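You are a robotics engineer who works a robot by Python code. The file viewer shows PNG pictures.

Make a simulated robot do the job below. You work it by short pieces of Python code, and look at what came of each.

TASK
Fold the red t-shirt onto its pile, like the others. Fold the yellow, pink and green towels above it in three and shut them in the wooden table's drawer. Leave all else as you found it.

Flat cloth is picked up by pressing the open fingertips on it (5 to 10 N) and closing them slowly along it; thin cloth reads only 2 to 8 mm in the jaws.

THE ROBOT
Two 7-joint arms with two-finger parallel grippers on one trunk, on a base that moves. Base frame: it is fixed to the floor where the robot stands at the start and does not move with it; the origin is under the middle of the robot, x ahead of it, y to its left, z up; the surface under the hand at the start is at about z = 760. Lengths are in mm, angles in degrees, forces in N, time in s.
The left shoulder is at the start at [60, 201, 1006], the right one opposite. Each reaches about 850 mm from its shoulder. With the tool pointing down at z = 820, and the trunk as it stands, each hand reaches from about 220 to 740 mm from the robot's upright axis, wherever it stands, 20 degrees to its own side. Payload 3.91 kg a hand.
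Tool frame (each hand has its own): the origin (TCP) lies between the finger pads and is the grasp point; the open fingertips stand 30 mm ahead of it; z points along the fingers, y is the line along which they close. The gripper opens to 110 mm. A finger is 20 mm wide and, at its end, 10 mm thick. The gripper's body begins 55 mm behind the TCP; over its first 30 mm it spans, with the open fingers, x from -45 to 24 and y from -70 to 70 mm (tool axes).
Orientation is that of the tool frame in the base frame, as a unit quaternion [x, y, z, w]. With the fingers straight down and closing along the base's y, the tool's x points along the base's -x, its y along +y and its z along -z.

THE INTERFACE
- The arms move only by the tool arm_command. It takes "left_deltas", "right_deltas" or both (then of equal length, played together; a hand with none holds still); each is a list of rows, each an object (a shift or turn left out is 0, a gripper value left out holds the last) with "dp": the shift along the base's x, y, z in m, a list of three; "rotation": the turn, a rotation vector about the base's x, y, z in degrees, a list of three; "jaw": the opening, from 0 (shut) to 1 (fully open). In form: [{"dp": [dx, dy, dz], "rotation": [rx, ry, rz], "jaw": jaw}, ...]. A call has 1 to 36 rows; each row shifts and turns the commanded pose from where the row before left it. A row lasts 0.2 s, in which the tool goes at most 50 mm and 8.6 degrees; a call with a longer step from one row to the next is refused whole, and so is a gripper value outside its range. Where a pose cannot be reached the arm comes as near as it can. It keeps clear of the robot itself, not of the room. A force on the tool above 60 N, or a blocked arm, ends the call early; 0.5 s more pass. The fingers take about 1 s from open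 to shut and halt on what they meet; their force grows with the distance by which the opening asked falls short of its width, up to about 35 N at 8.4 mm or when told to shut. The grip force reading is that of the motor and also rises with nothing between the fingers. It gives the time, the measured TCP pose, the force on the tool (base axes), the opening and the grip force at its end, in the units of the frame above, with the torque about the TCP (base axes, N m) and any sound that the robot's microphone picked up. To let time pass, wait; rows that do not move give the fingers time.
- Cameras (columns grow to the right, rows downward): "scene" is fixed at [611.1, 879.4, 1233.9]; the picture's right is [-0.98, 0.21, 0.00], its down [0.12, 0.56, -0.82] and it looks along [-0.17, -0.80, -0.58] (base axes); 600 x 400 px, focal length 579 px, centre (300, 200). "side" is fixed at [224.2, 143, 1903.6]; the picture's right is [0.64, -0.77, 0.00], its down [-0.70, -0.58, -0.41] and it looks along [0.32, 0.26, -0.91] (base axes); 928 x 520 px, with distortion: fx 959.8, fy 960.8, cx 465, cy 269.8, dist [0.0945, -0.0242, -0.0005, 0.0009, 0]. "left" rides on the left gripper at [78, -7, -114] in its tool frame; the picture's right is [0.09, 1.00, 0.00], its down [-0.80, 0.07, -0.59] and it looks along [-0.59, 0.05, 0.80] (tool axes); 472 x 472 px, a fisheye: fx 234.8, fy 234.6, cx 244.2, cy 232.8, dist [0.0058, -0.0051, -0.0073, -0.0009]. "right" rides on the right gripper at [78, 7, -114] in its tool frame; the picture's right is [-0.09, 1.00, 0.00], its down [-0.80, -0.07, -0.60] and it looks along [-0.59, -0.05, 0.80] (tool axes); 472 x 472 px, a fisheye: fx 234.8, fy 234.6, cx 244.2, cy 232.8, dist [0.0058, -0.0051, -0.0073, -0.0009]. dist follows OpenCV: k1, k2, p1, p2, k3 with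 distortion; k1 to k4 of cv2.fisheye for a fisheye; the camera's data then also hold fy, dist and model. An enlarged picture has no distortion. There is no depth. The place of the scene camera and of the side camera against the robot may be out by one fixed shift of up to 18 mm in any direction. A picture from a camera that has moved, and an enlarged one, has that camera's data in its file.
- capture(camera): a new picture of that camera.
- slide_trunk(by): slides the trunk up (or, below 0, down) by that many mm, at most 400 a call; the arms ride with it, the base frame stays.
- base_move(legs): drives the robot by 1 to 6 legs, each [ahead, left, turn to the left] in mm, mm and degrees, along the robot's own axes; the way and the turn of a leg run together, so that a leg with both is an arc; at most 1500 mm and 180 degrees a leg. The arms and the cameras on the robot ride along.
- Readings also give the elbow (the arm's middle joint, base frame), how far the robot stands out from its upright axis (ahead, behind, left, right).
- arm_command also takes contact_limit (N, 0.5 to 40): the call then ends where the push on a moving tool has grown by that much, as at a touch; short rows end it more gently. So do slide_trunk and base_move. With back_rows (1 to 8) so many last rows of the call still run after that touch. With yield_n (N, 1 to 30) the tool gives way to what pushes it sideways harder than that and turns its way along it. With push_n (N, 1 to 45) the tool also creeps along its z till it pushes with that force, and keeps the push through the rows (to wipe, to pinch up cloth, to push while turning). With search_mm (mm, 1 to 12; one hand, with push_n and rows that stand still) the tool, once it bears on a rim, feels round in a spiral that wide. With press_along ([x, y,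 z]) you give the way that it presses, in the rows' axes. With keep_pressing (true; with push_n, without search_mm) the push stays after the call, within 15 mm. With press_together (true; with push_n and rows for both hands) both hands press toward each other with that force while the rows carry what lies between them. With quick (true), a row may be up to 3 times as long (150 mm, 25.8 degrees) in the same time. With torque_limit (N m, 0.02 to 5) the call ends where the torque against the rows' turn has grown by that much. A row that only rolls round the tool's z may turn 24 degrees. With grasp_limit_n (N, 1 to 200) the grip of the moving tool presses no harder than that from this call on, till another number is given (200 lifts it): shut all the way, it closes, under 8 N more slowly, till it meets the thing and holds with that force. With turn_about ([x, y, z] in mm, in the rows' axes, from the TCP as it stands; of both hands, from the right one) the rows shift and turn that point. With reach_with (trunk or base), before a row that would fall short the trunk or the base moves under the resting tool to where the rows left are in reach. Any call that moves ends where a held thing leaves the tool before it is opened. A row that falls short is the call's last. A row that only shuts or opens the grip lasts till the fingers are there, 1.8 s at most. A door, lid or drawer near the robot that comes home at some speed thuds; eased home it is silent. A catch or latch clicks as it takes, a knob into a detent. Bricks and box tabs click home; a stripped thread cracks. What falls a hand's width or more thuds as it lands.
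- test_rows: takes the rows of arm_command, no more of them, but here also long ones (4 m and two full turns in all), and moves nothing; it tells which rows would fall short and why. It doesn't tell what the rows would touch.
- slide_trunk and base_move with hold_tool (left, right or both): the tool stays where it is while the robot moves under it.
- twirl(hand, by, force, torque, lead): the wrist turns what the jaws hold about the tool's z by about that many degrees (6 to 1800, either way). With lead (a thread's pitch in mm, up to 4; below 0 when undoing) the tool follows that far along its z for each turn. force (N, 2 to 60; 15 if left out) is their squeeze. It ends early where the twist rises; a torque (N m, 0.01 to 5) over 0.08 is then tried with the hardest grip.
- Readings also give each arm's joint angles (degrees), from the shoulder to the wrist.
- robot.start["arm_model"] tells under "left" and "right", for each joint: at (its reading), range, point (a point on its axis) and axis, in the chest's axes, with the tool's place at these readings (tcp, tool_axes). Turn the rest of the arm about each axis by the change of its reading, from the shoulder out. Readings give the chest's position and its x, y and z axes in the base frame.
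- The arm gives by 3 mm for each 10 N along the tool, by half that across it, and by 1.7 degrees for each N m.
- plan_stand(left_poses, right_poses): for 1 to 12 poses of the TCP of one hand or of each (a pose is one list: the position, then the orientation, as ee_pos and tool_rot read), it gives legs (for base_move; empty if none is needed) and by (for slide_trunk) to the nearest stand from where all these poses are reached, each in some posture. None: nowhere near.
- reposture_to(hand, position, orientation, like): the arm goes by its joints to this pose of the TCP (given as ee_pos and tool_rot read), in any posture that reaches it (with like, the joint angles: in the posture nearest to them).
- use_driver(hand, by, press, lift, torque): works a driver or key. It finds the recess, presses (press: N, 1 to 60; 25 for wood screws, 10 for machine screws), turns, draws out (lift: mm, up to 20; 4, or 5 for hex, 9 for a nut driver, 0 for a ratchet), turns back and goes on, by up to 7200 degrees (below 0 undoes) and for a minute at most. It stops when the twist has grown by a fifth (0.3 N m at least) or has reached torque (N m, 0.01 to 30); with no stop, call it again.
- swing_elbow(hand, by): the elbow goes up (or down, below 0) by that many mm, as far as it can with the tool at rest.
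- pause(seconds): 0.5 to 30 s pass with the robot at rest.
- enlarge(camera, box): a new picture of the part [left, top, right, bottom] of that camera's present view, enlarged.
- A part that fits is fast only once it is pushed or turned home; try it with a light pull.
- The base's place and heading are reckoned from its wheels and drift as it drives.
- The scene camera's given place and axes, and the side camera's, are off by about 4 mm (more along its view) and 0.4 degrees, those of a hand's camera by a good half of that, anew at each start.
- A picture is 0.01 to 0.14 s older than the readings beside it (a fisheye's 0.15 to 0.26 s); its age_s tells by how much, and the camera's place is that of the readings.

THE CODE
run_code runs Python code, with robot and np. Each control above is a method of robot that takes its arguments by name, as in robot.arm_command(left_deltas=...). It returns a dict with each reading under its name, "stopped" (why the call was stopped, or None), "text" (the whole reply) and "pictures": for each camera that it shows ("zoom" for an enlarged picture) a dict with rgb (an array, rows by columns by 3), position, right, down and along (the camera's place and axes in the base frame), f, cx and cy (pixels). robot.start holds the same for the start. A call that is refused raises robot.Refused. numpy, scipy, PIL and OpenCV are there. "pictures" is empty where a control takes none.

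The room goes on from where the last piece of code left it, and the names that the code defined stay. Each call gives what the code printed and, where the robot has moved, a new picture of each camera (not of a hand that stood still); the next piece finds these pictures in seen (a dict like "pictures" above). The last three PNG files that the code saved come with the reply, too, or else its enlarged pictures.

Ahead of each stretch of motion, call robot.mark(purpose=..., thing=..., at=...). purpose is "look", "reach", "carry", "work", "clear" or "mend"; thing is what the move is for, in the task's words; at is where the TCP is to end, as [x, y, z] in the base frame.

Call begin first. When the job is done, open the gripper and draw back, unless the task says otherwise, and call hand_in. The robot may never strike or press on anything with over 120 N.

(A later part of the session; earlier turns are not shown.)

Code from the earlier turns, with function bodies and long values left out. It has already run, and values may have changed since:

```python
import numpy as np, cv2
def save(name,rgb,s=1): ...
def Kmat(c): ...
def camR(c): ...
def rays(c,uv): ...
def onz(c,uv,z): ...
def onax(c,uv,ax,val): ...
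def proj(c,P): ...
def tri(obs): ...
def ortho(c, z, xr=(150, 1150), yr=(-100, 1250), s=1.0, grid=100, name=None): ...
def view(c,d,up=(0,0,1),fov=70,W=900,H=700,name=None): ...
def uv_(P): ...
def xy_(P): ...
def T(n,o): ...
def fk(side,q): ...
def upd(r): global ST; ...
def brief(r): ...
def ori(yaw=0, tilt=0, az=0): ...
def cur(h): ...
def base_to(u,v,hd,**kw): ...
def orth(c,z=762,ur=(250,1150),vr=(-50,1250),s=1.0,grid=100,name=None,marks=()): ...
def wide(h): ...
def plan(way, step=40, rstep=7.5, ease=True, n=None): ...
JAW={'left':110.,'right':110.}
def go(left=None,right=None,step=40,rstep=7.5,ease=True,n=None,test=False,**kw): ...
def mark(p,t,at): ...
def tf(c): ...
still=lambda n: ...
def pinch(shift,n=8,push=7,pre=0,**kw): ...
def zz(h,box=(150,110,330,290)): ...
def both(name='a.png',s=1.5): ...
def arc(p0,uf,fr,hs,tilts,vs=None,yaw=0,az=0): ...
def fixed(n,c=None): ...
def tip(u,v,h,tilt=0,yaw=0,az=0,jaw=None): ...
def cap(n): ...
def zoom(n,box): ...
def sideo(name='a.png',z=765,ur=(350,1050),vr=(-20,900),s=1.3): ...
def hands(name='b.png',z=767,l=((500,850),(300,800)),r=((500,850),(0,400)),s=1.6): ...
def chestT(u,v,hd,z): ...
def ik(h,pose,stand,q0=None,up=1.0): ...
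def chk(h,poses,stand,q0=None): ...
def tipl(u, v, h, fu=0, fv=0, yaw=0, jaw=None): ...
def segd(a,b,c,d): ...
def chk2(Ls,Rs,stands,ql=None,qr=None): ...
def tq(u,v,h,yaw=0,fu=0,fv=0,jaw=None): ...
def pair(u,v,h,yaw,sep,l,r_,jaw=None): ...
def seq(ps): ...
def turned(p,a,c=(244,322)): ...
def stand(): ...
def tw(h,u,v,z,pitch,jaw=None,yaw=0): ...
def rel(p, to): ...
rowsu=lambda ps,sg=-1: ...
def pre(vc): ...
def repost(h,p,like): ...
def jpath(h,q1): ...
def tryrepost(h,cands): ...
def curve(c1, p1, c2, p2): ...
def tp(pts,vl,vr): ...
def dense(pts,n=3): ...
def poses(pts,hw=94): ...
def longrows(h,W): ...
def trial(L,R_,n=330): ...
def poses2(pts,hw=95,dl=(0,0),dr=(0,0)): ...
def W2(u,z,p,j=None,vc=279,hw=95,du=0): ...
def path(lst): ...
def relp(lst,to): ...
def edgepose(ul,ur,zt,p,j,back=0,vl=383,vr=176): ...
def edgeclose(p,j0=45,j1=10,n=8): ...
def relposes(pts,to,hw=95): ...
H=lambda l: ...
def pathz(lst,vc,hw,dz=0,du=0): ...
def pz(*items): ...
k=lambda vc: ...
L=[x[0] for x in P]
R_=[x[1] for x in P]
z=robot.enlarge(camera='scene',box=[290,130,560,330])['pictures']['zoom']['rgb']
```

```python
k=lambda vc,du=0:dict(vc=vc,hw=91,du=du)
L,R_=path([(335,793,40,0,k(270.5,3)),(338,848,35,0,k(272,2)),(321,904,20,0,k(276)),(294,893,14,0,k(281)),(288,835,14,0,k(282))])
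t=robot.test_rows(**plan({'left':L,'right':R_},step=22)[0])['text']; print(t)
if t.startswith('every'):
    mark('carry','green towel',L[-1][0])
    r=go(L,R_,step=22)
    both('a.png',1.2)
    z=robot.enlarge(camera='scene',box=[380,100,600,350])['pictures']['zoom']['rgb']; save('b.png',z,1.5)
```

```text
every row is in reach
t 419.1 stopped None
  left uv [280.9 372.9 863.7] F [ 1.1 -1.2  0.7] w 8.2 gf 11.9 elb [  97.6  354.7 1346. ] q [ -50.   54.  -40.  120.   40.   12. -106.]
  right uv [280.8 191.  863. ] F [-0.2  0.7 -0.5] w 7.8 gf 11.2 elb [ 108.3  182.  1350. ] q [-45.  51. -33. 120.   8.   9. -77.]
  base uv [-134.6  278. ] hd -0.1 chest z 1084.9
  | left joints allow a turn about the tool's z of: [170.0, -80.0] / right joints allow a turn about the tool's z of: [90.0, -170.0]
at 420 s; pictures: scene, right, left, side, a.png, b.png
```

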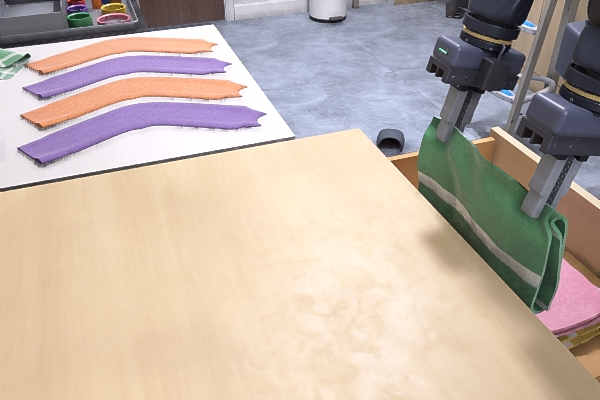

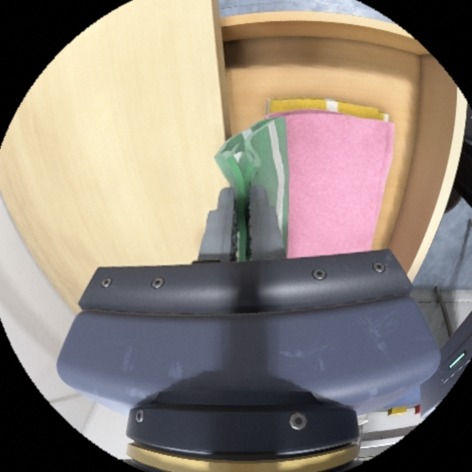

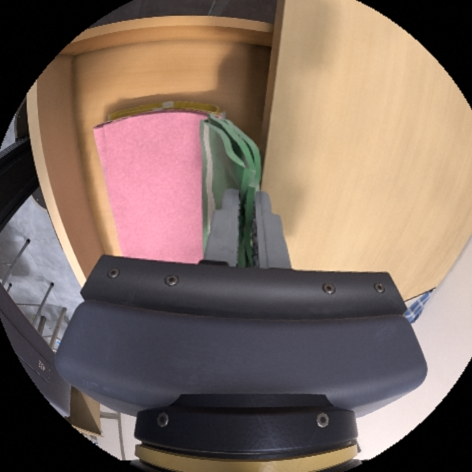

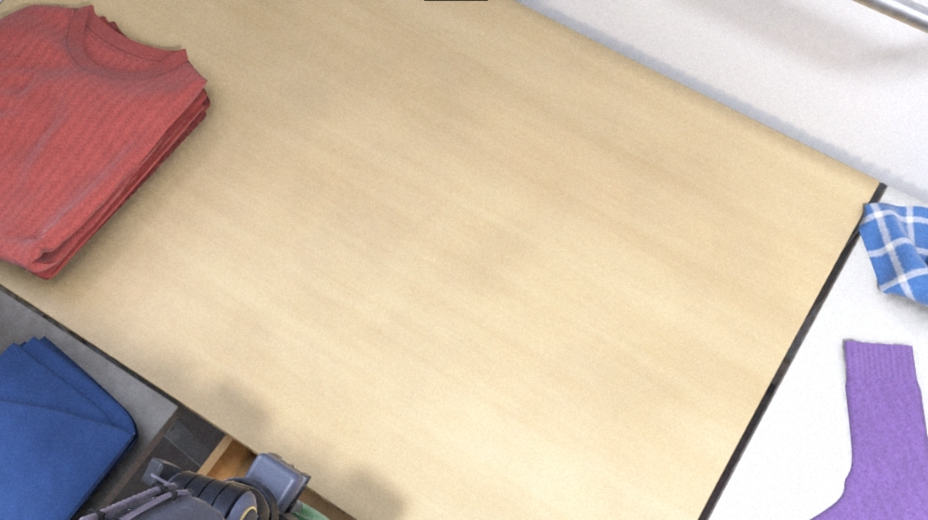

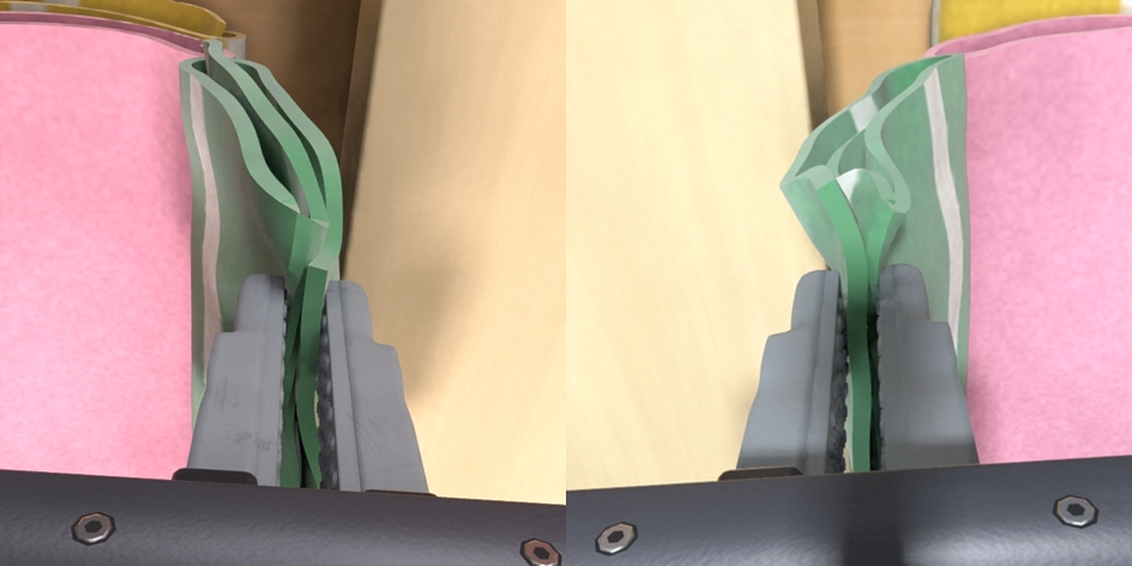

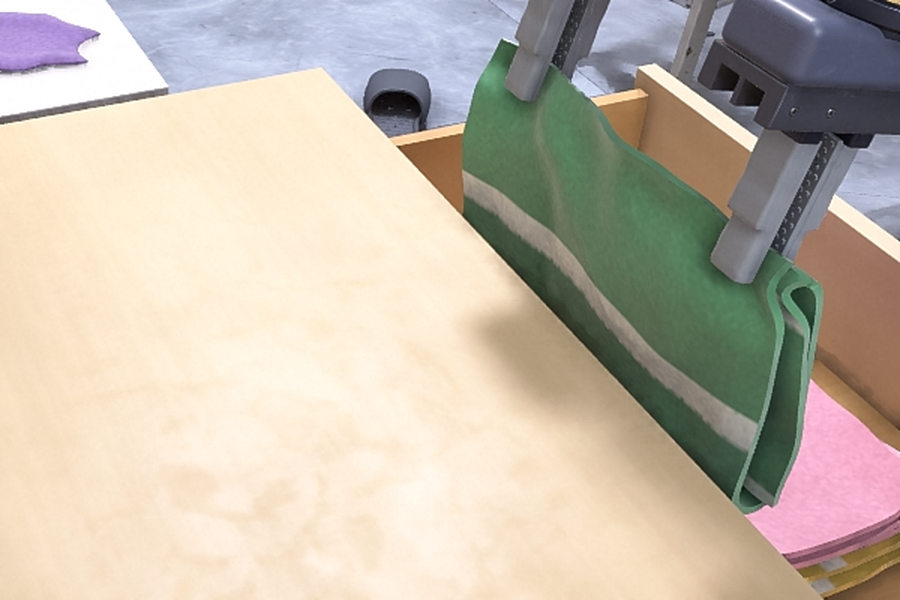

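```python
hands('b.png',z=700,l=((100,360),(300,480)),r=((100,360),(80,260)),s=3.0)
hands('c.png',z=668,l=((100,360),(300,480)),r=((100,360),(80,260)),s=3.0)
c=cap('scene')
# bottom-left corner of the hanging towel in the scene picture
px=(380+755/900*220,100+512/900*220); print(px)
```

```text
(564.5555555555555, 225.15555555555557)
at 423 s; pictures: b.png, c.png
```

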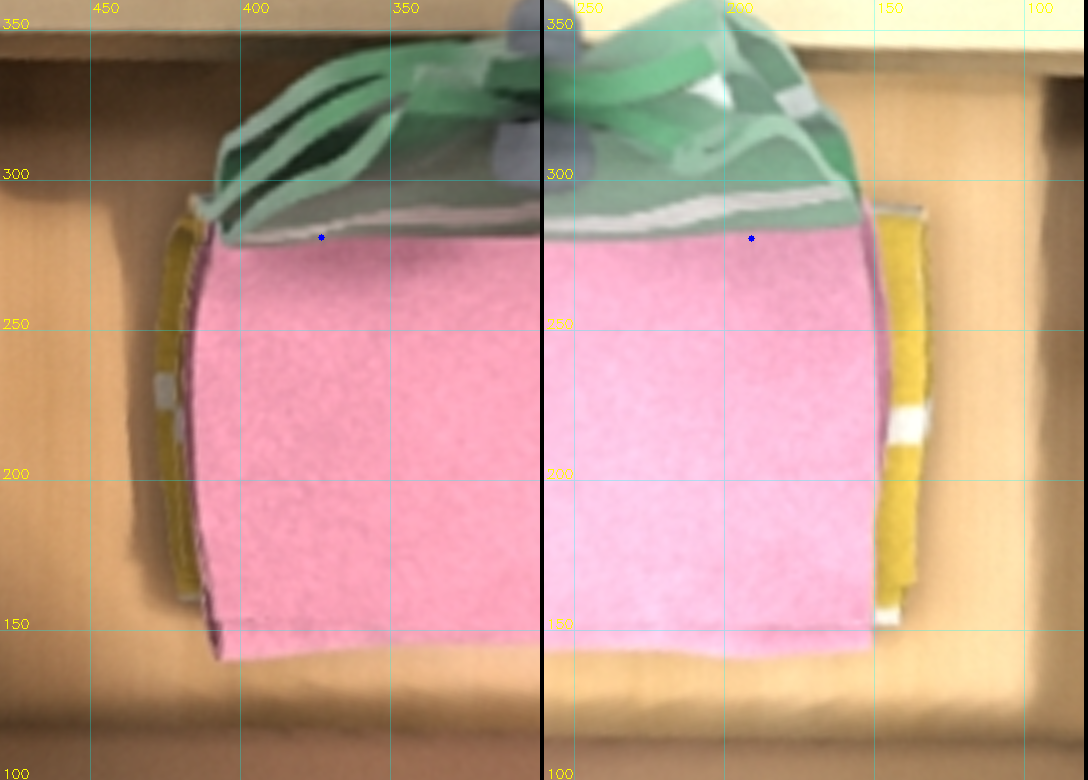

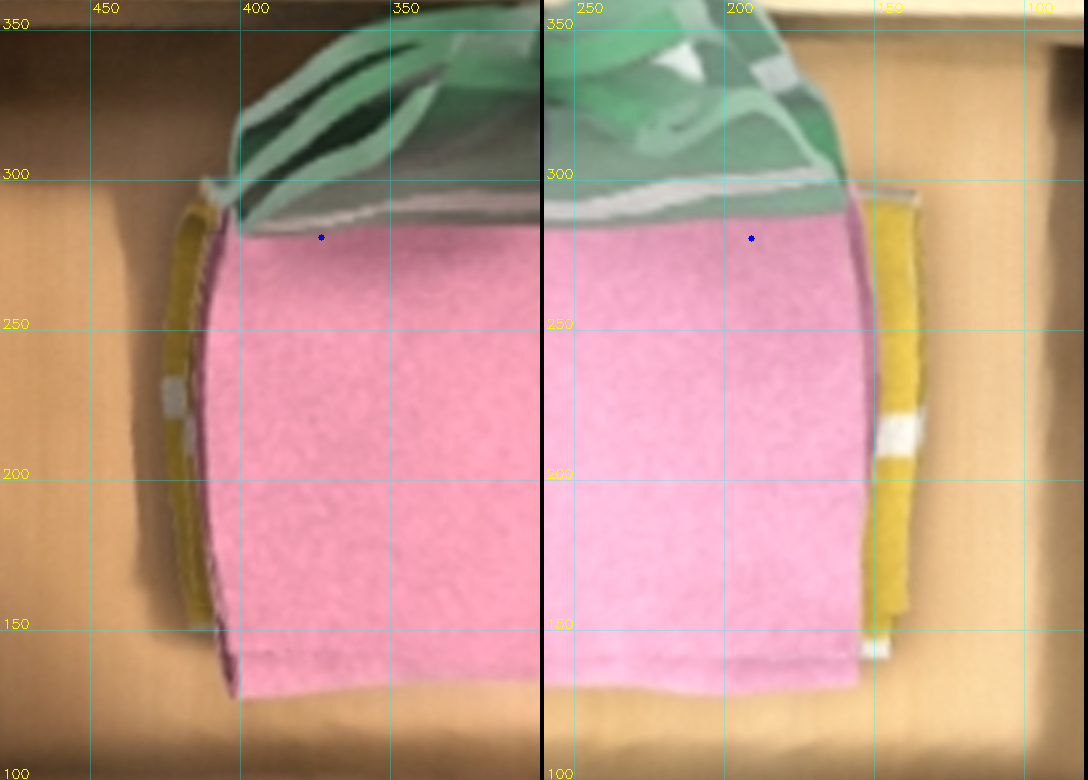

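```python
L,R_=path([(u,z,p,0,k(282)) for u,z,p in [(285,811,15),(281,800,17),(265,783,19),(229,748,20),(190,707,13),(171,688,8)]])
t=robot.test_rows(**plan({'left':L,'right':R_},step=16)[0])['text']; print(t)
if t.startswith('every'):
    mark('carry','green towel',L[-1][0])
    r=go(L,R_,step=16)
    both('a.png',1.2)
    hands('b.png',z=685,l=((100,360),(300,480)),r=((100,360),(80,260)),s=3.0)
```

```text
every row is in reach
t 425.7 stopped None
  left uv [166.6 373.2 718.4] F [ 1.3 -1.4  0.7] w 8.2 gf 11.9 elb [ 224.6  403.3 1220. ] q [ -22.   73.   -8.  127.   33.  -25. -102.]
  right uv [166.9 190.6 719. ] F [0.2 0.7 0.1] w 7.8 gf 11.5 elb [ 198.6  219.1 1227. ] q [-33.  75. -18. 127.  12. -20. -74.]
  base uv [-134.6  278. ] hd -0.1 chest z 1085.5
  | left joints allow a turn about the tool's z of: [40.0, -360.0] / right joints allow a turn about the tool's z of: [360.0, -90.0]
at 426 s; pictures: scene, right, left, side, a.png, b.png
```

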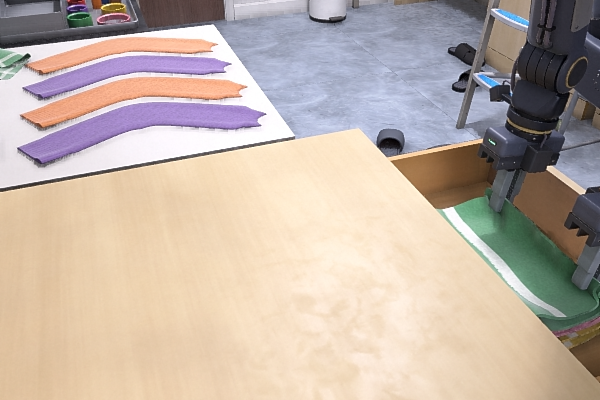

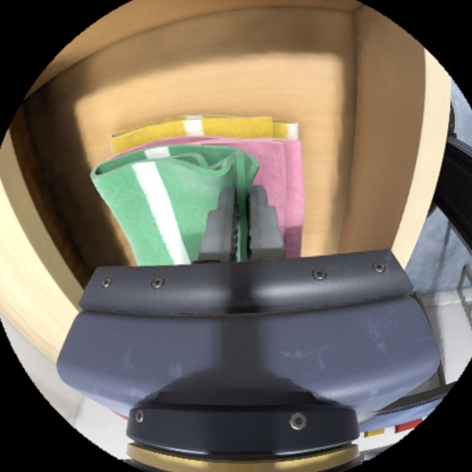

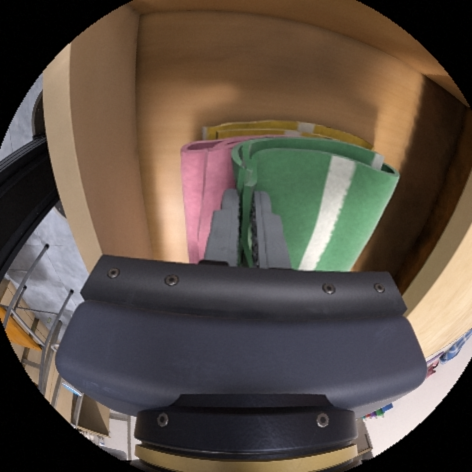

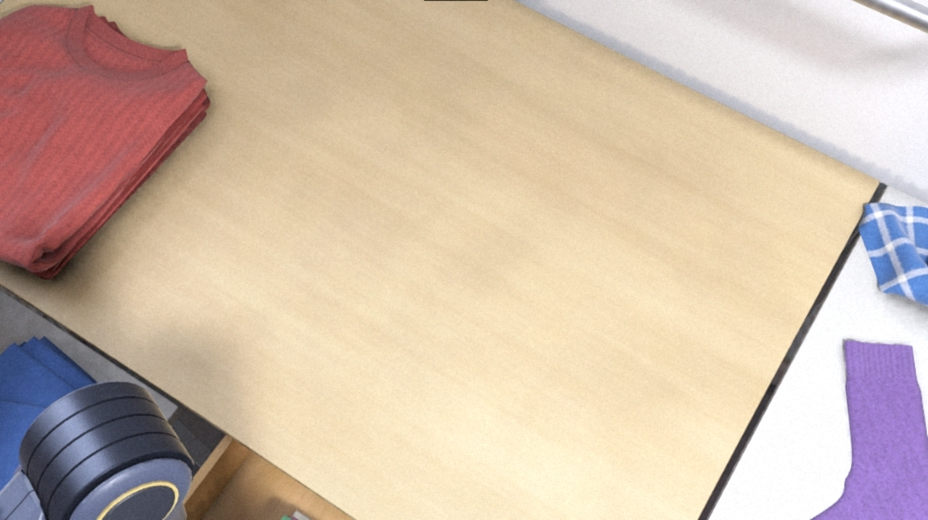

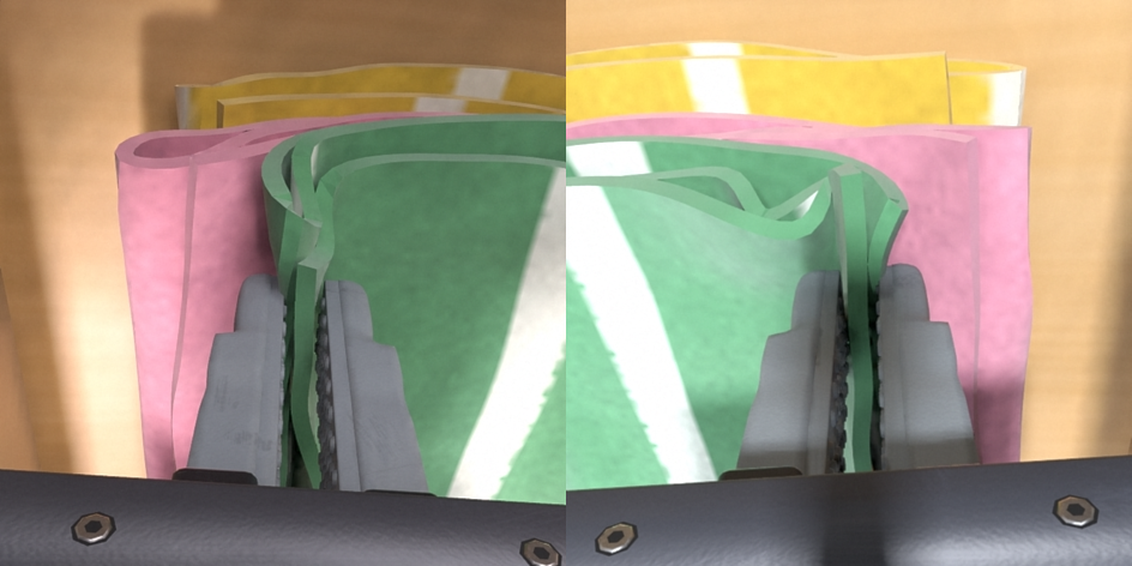

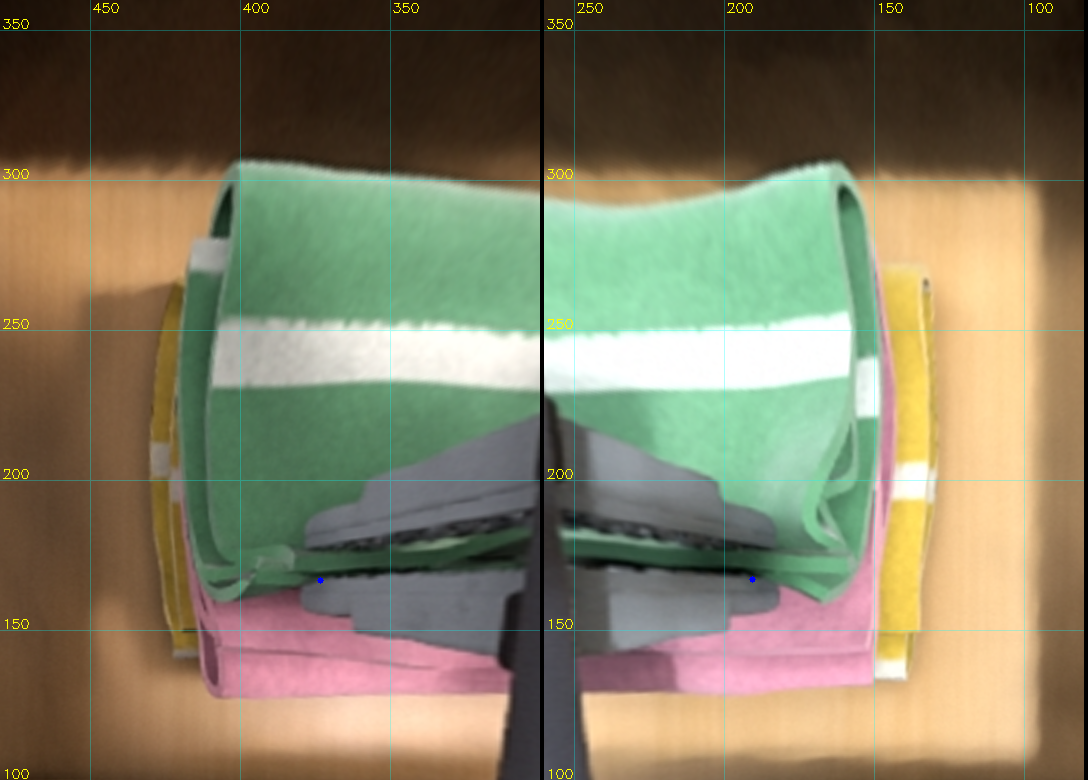

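```python
L,R_=path([(169,689,4,30,k(282))])
mark('clear','green towel',L[-1][0])
out,J=plan({'left':L,'right':R_},n=3,ease=False)
r=robot.arm_command(left_deltas=out['left_deltas']+still(1),right_deltas=out['right_deltas']+still(1)); JAW.update(J); brief(r)
both('a.png',1.2)
```

```text
t 426.8 stopped None
  left uv [167.1 373.1 719. ] F [ 0.7 -0.3  0.4] w 30.2 gf 0.0 elb [ 218.5  395.  1228. ] q [ -24.   72.  -11.  125.   36.  -17. -104.]
  right uv [166.7 191.5 718.8] F [-0.3 -0.2  0. ] w 29.6 gf 0.0 elb [ 198.9  213.1 1232. ] q [-32.  74. -18. 125.  11. -13. -75.]
  base uv [-134.6  278. ] hd -0.1 chest z 1085.5
  | left joints allow a turn about the tool's z of: [90.0, -360.0] / right joints allow a turn about the tool's z of: [360.0, -120.0]
at 427 s; pictures: scene, right, left, side, a.png
```

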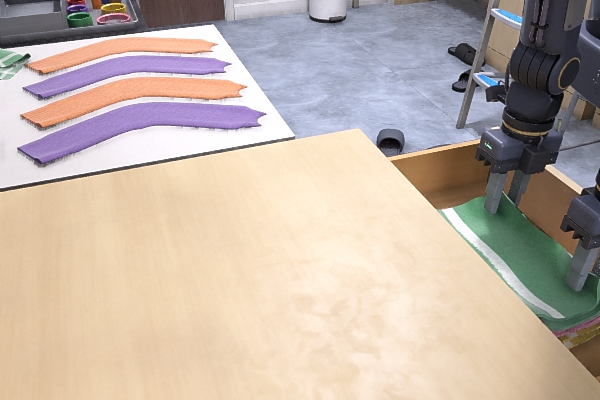

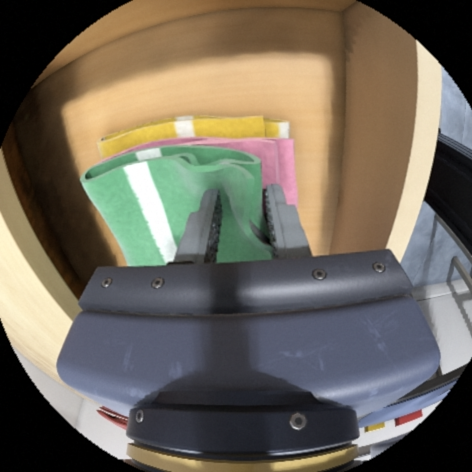

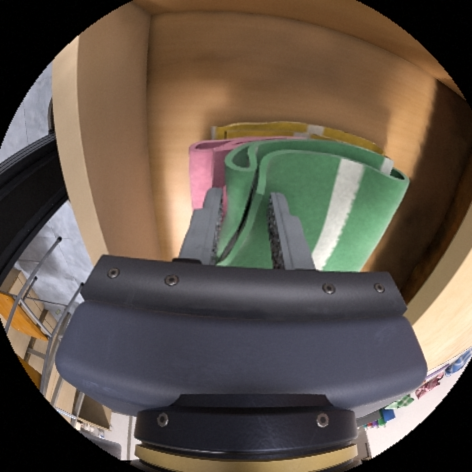

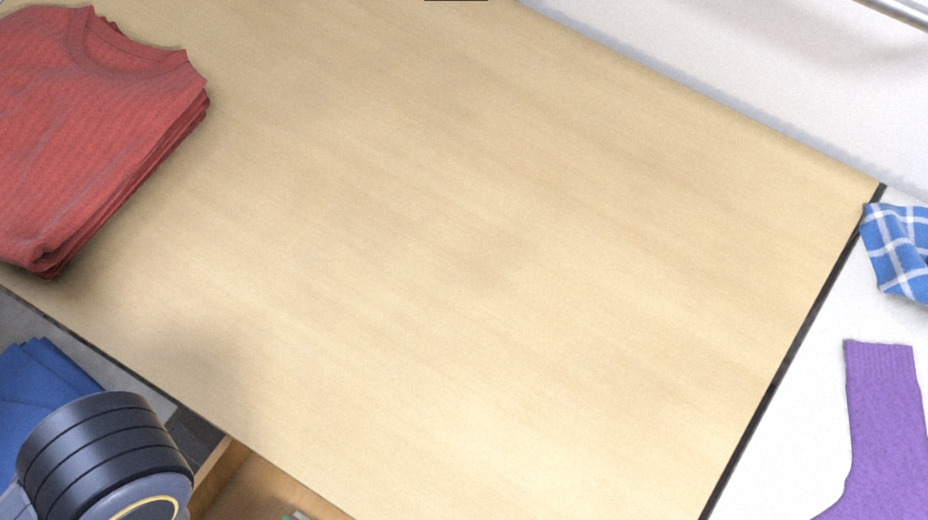

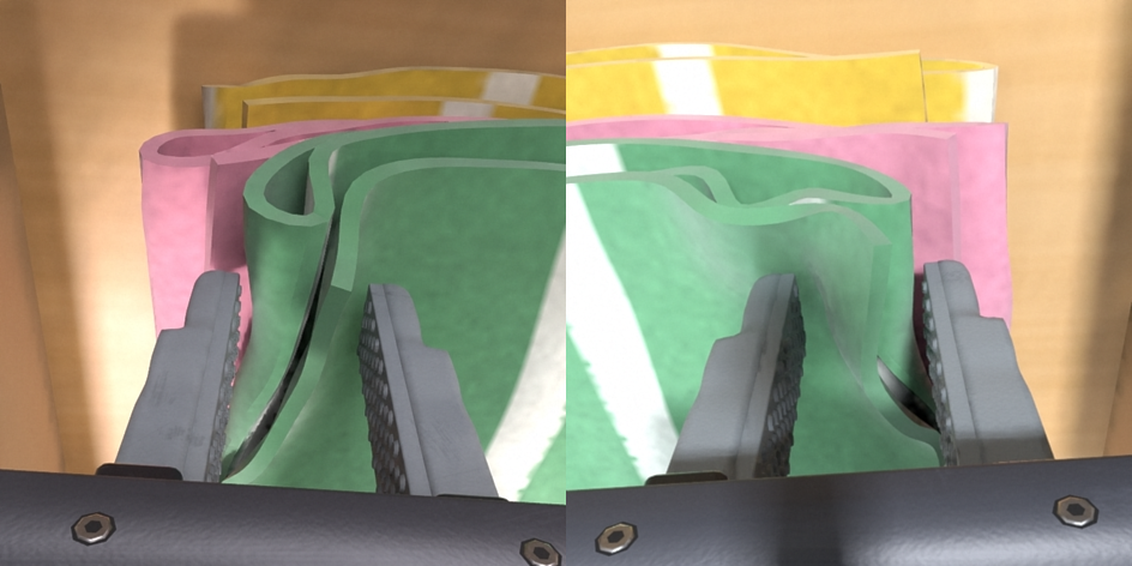

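```python
L,R_=path([(u,z,p,30,k(282)) for u,z,p in [(155,690,-6),(128,691,-12),(128,730,-6),(160,810,12)]])
t=robot.test_rows(**plan({'left':L,'right':R_},step=16)[0])['text']; print(t)
if t.startswith('every'):
    mark('clear','green towel',L[-1][0])
    r=go(L,R_,step=16)
    both('a.png',1.2)
    hands('b.png',z=685,l=((60,360),(260,480)),r=((60,360),(80,300)),s=2.8)
```

```text
every row is in reach
t 429.6 stopped None
  left uv [154.2 373.1 839.1] F [ 1.3 -0.7  0.5] w 30.2 gf 0.1 elb [ 107.6  386.7 1352. ] q [ -45.   50.  -20.  140.   44.  -12. -104.]
  right uv [154.  191.1 839.1] F [-0.1  0.  -0.1] w 29.6 gf 0.0 elb [  91.1  205.3 1351. ] q [-51.  52. -27. 141.  13.  -9. -71.]
  base uv [-134.6  278. ] hd -0.1 chest z 1084.6
  | left joints allow a turn about the tool's z of: [150.0, -320.0] / right joints allow a turn about the tool's z of: [320.0, -180.0]
at 430 s; pictures: scene, right, left, side, a.png, b.png
```

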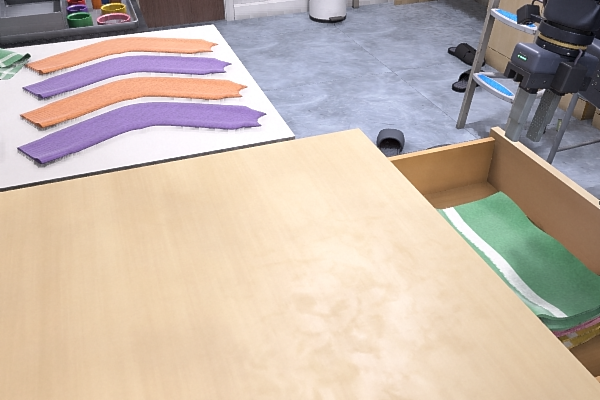

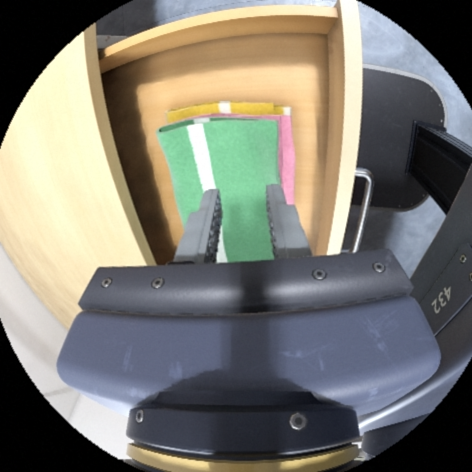

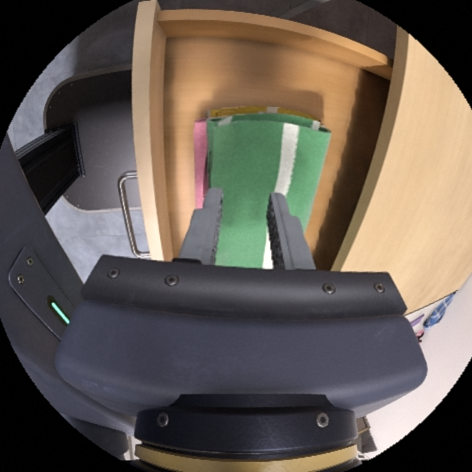

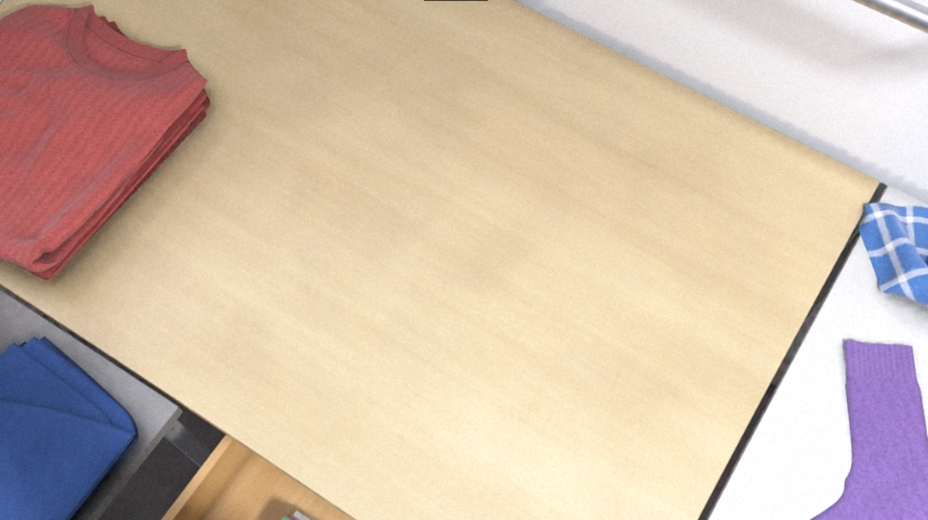

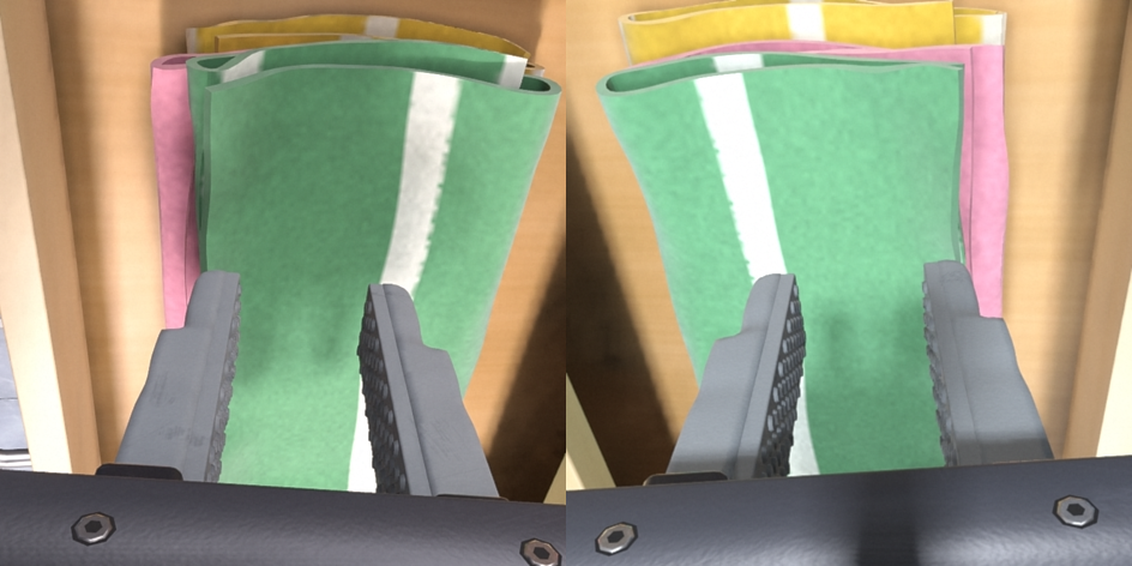

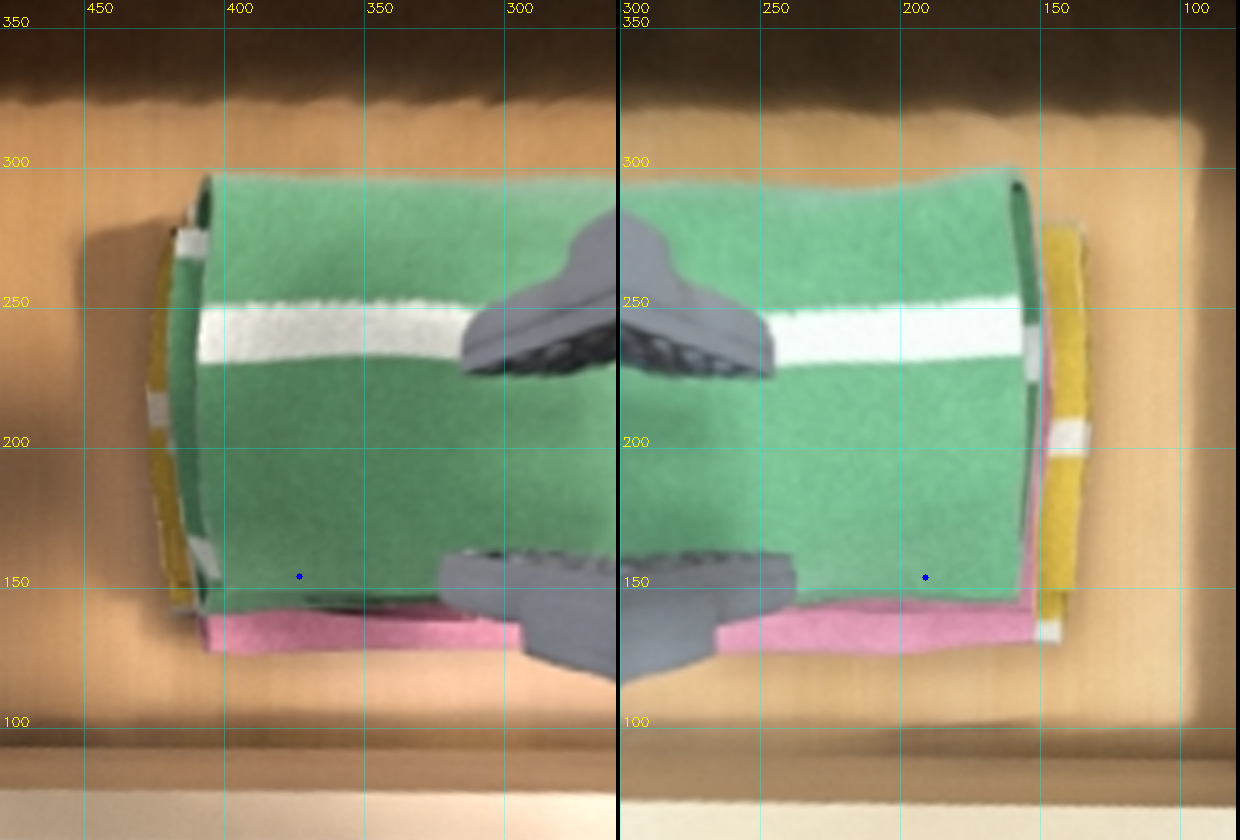

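```python
zs=robot.enlarge(camera='scene',box=[420,170,600,370])['pictures']['zoom']; save('a.png',zs['rgb'],1.6)
zl=robot.enlarge(camera='left',box=[190,90,350,250])['pictures']['zoom']
zr=robot.enlarge(camera='right',box=[140,90,300,250])['pictures']['zoom']
save('b.png',np.hstack([zl['rgb'],zr['rgb']]),1.6)
print(zs['rgb'].shape,zl['rgb'].shape)
hands('c.png',z=684,l=((-20,120),(200,420)),r=((-20,120),(140,360)),s=2.8)
```

```text
(400, 600, 3) (472, 472, 3)
at 430 s; pictures: a.png, b.png, c.png
```

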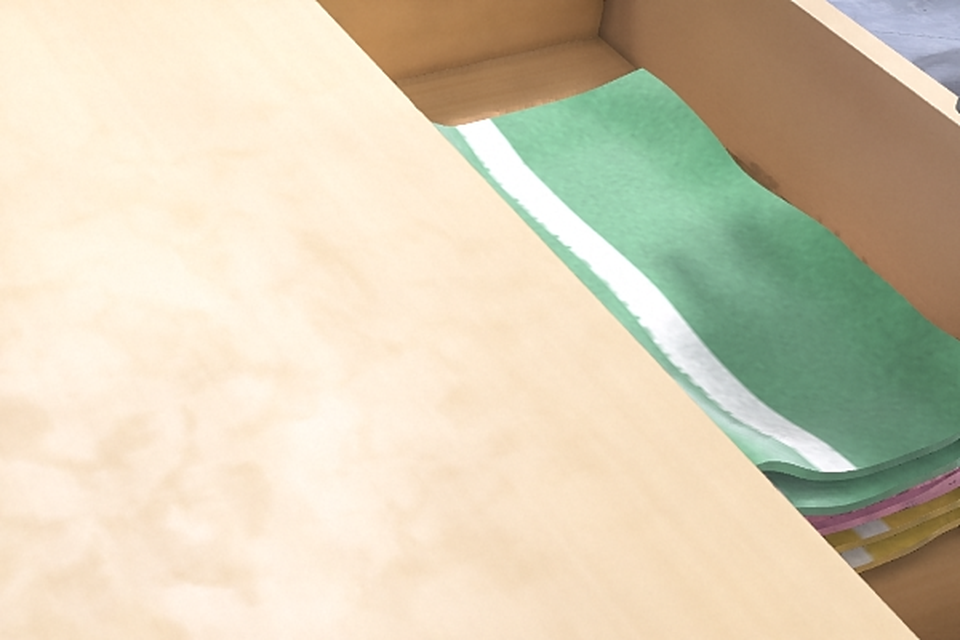

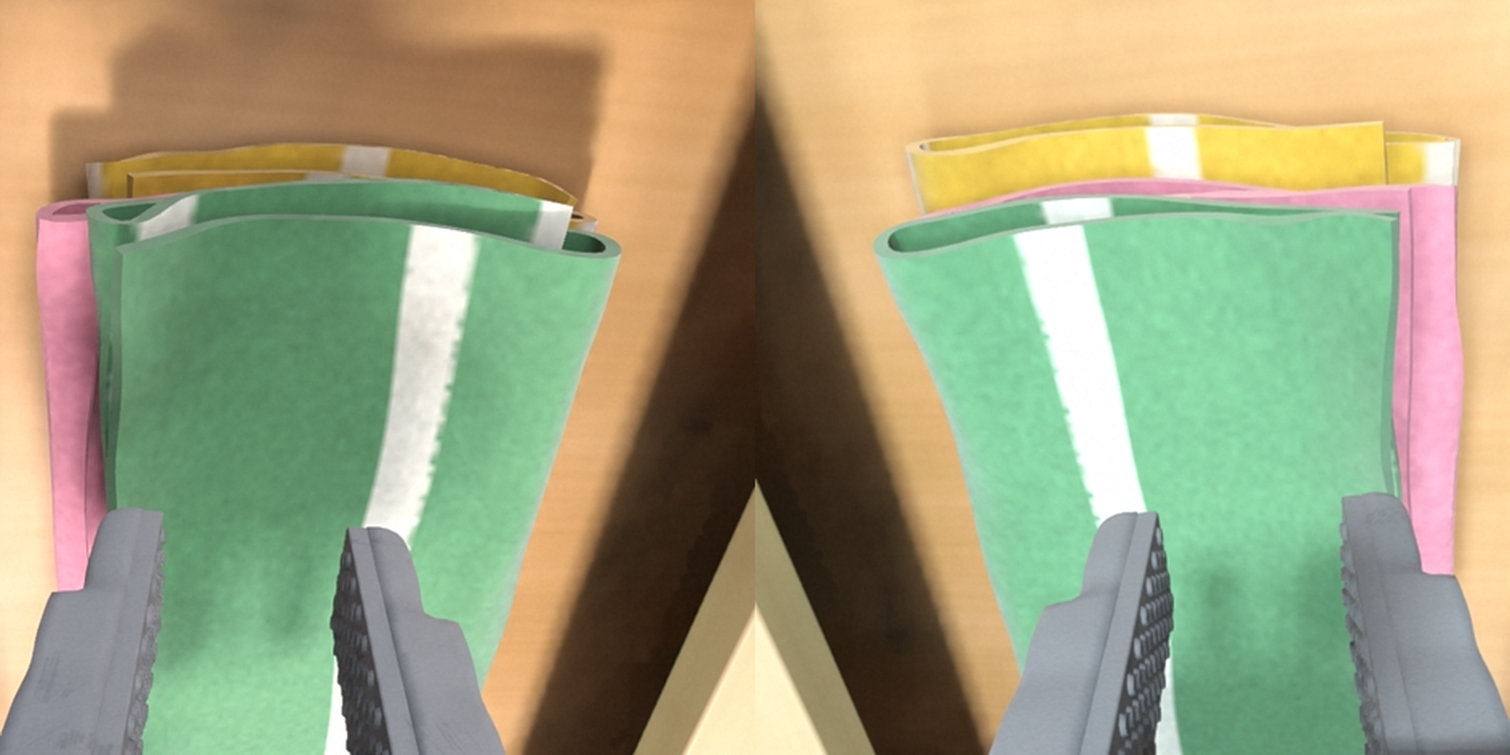

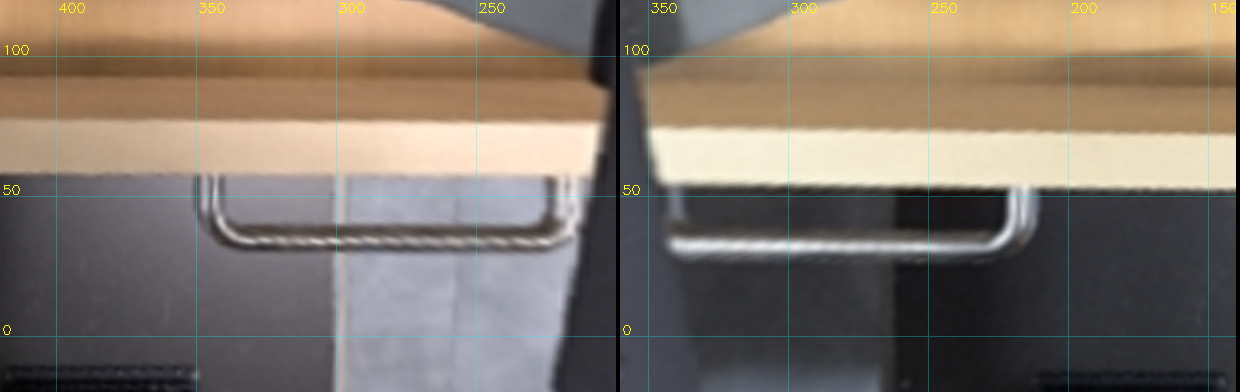

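```python
X,e=tri([(zs,(856/1.6,470/1.6)),(zl,(411/1.6,226/1.6))]); print('stripe left end',uv_(X),e)
X,e=tri([(zs,(488/1.6,119/1.6)),(zr,((1085-755)/1.6,226/1.6))]); print('stripe right end',uv_(X),e)
X,e=tri([(zs,(641/1.6,69/1.6)),(zr,((1398-755)/1.6,220/1.6))]); print('hem right',uv_(X),e)
X,e=tri([(zs,(770/1.6,463/1.6)),(zl,(575/1.6,256/1.6))]); print('loop top',uv_(X),e)
```

```text
stripe left end [225.4 416.8 688.7] [8.3, 8.3]
stripe right end [230.9 160.1 681.4] [3.1, 3.1]
hem right [142.  160.9 691.5] [2.6, 2.6]
loop top [268.1 414.  704.7] [7.7, 7.7]
at 430 s; pictures: none, as the robot has not moved
```

```python
for to in [(-315,335,0),(-290,335,0),(-330,335,0)]:
    W=[tw('right',25,275,750,20,25),tw('right',33,281,690,22,25),tw('right',38.5,281,672,22,25),tw('right',150,281,672,22),tw('right',310,281,672,22),tw('right',285,281,735,22),tw('right',200,260,830,15)]
    W=[rel(w,to) for w in W]
    print(to,robot.test_rows(right_deltas=longrows('right',W))['text'][:400])
```

```text
(-315, 335, 0) every row is in reach
(-290, 335, 0) every row is in reach
(-330, 335, 0) every row is in reach
at 430 s; pictures: scene, side
```

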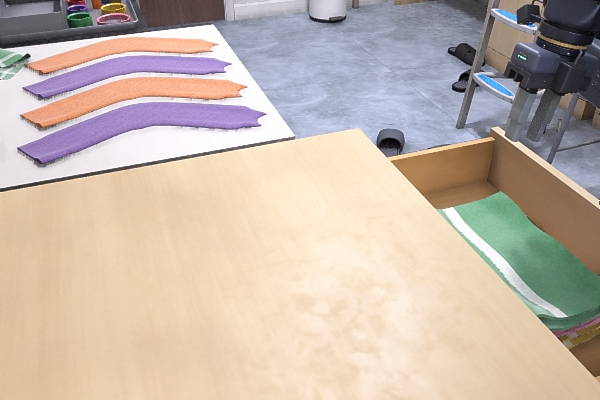

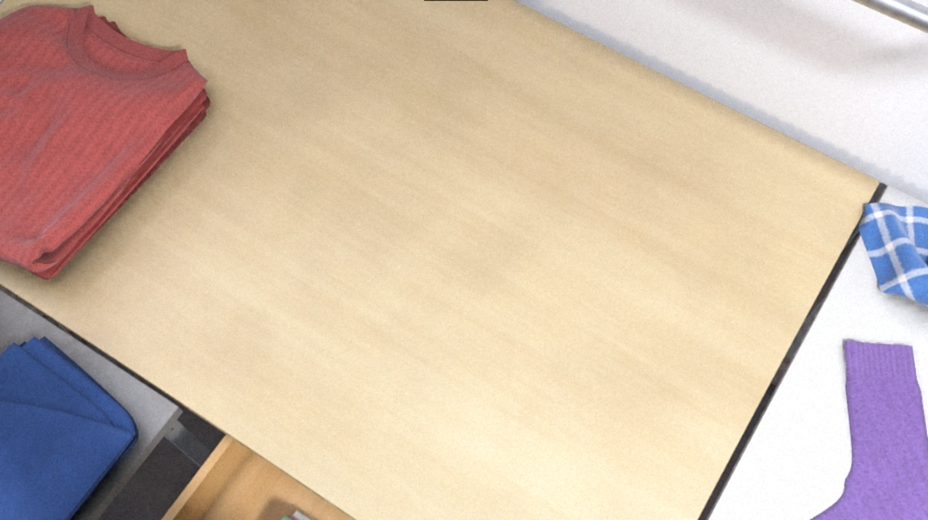

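```python
mark('reach','drawer',(-16,253,839))
r=base_to(-305,340,0)
hands('c.png',z=684,l=((-40,120),(200,420)),r=((-40,120),(160,380)),s=2.8)
hands('b.png',z=735,l=((-40,120),(200,420)),r=((-40,120),(160,380)),s=2.8)
```

```text
leg [-170.5   61.9    0.1]
t 431.4 stopped None
  left uv [-15.8 433.4 838.9] F [ 1.  -0.8  0.5] w 30.2 gf 0.0 elb [ -62.2  447.1 1352. ] q [ -45.   50.  -20.  140.   44.  -12. -104.]
  right uv [-15.4 250.7 838.9] F [0.  0.1 0.1] w 29.6 gf 0.0 elb [ -77.9  264.7 1351. ] q [-51.  52. -27. 141.  13.  -9. -71.]
  base uv [-305.2  340.7] hd 0.1 chest z 1084.6
at 431 s; pictures: scene, right, left, side, c.png, b.png
```

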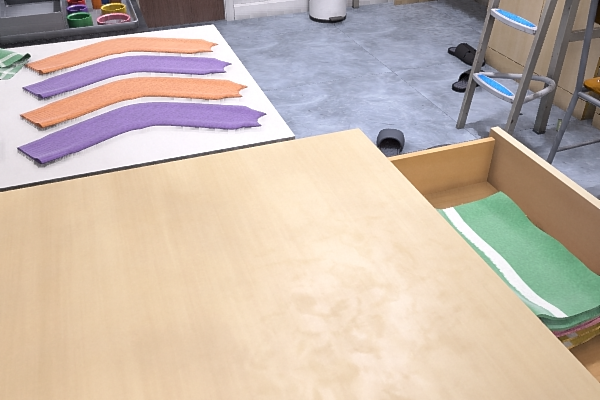

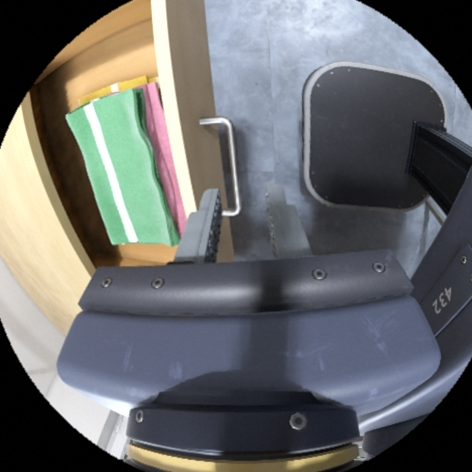

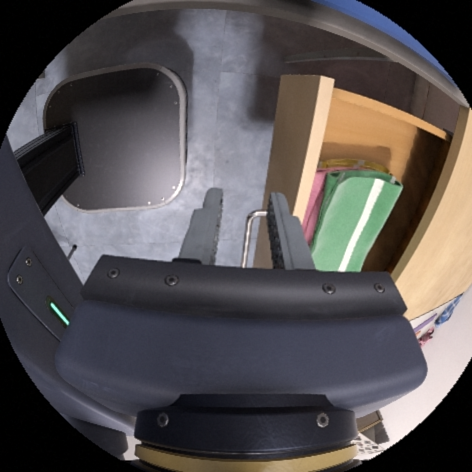

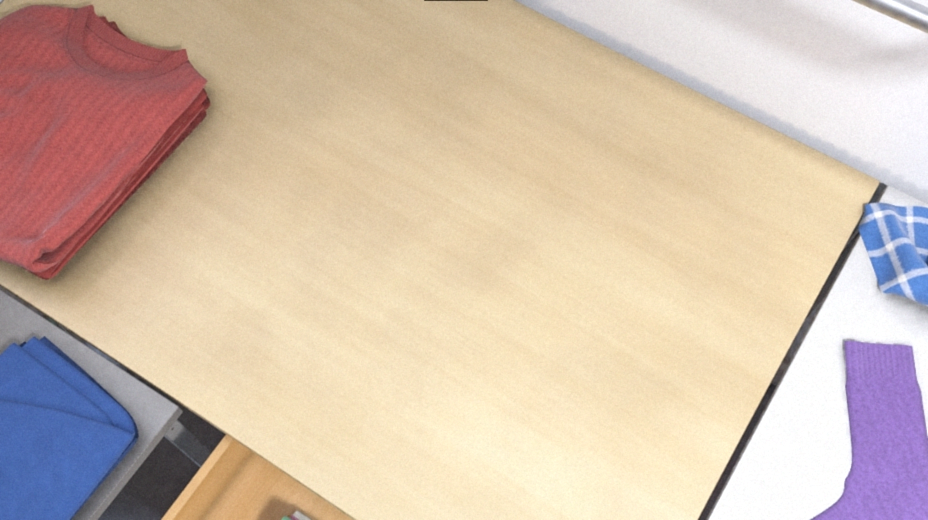

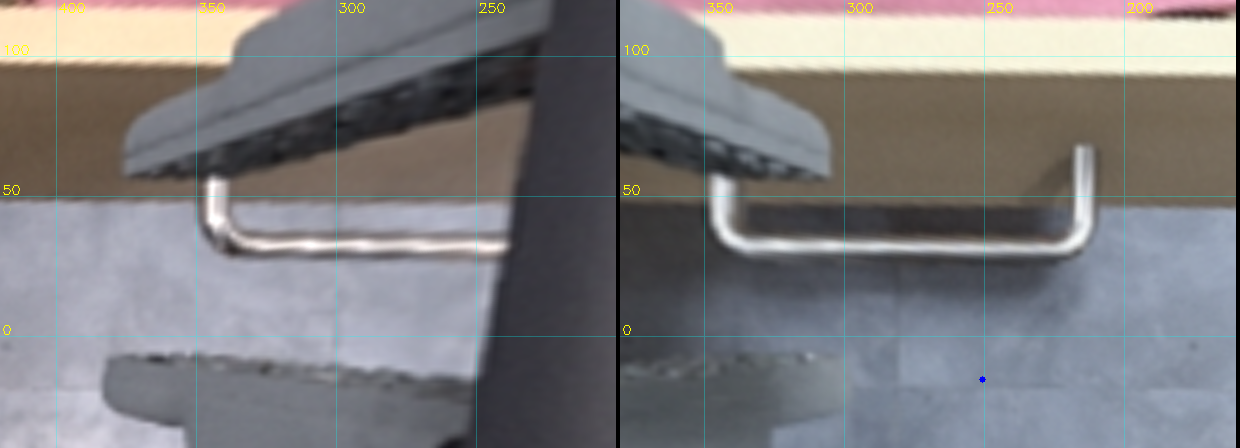

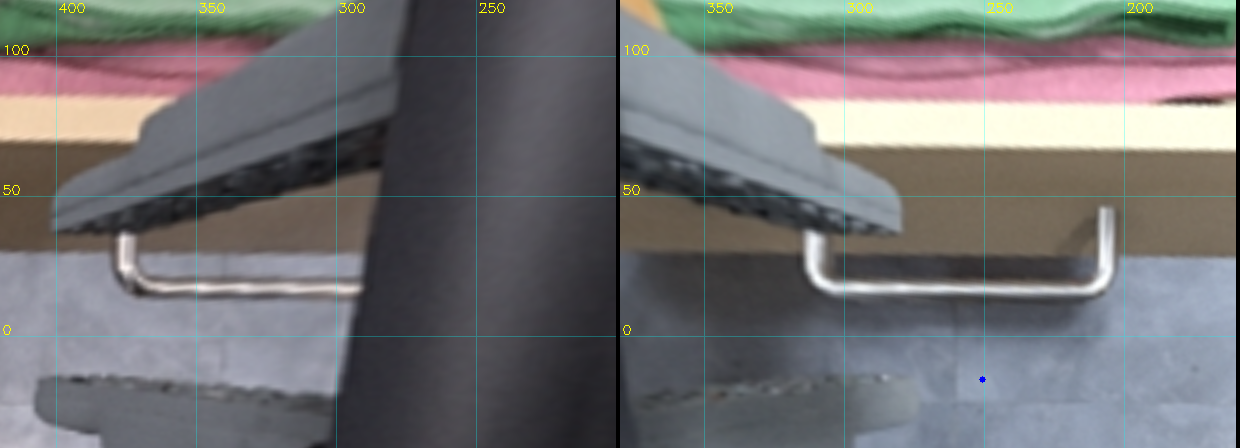

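```python
W=[tw('right',8,274,745,21,26),tw('right',24,279,704,22,26),tw('right',36.9,279,672,22,26)]
t=robot.test_rows(**plan({'right':W},step=28)[0])['text']; print(t)
if t.startswith('every'):
    mark('reach','drawer',W[-1][0])
    r=go(right=W,step=28)
    save('a.png',zz('right')['rgb'],1.4)
```

```text
every row is in reach
t 433.2 stopped None
  left uv [-15.7 433.6 838.8] F [ 1.1 -0.8  0.4] w 30.2 gf 0.0 elb [ -60.2  446.9 1352. ] q [ -44.   50.  -20.  140.   44.  -12. -104.]
  right uv [ 25.4 279.3 699.9] F [ 0.   0.2 -0.1] w 26.8 gf 0.0 elb [   0.1  348.7 1190. ] q [-43.  86. -19. 124.  18. -34. -66.]
  base uv [-305.3  340.8] hd 0.1 chest z 1085.6
  | right joints allow a turn about the tool's z of: [350.0, -10.0]
at 433 s; pictures: scene, right, side, a.png
```

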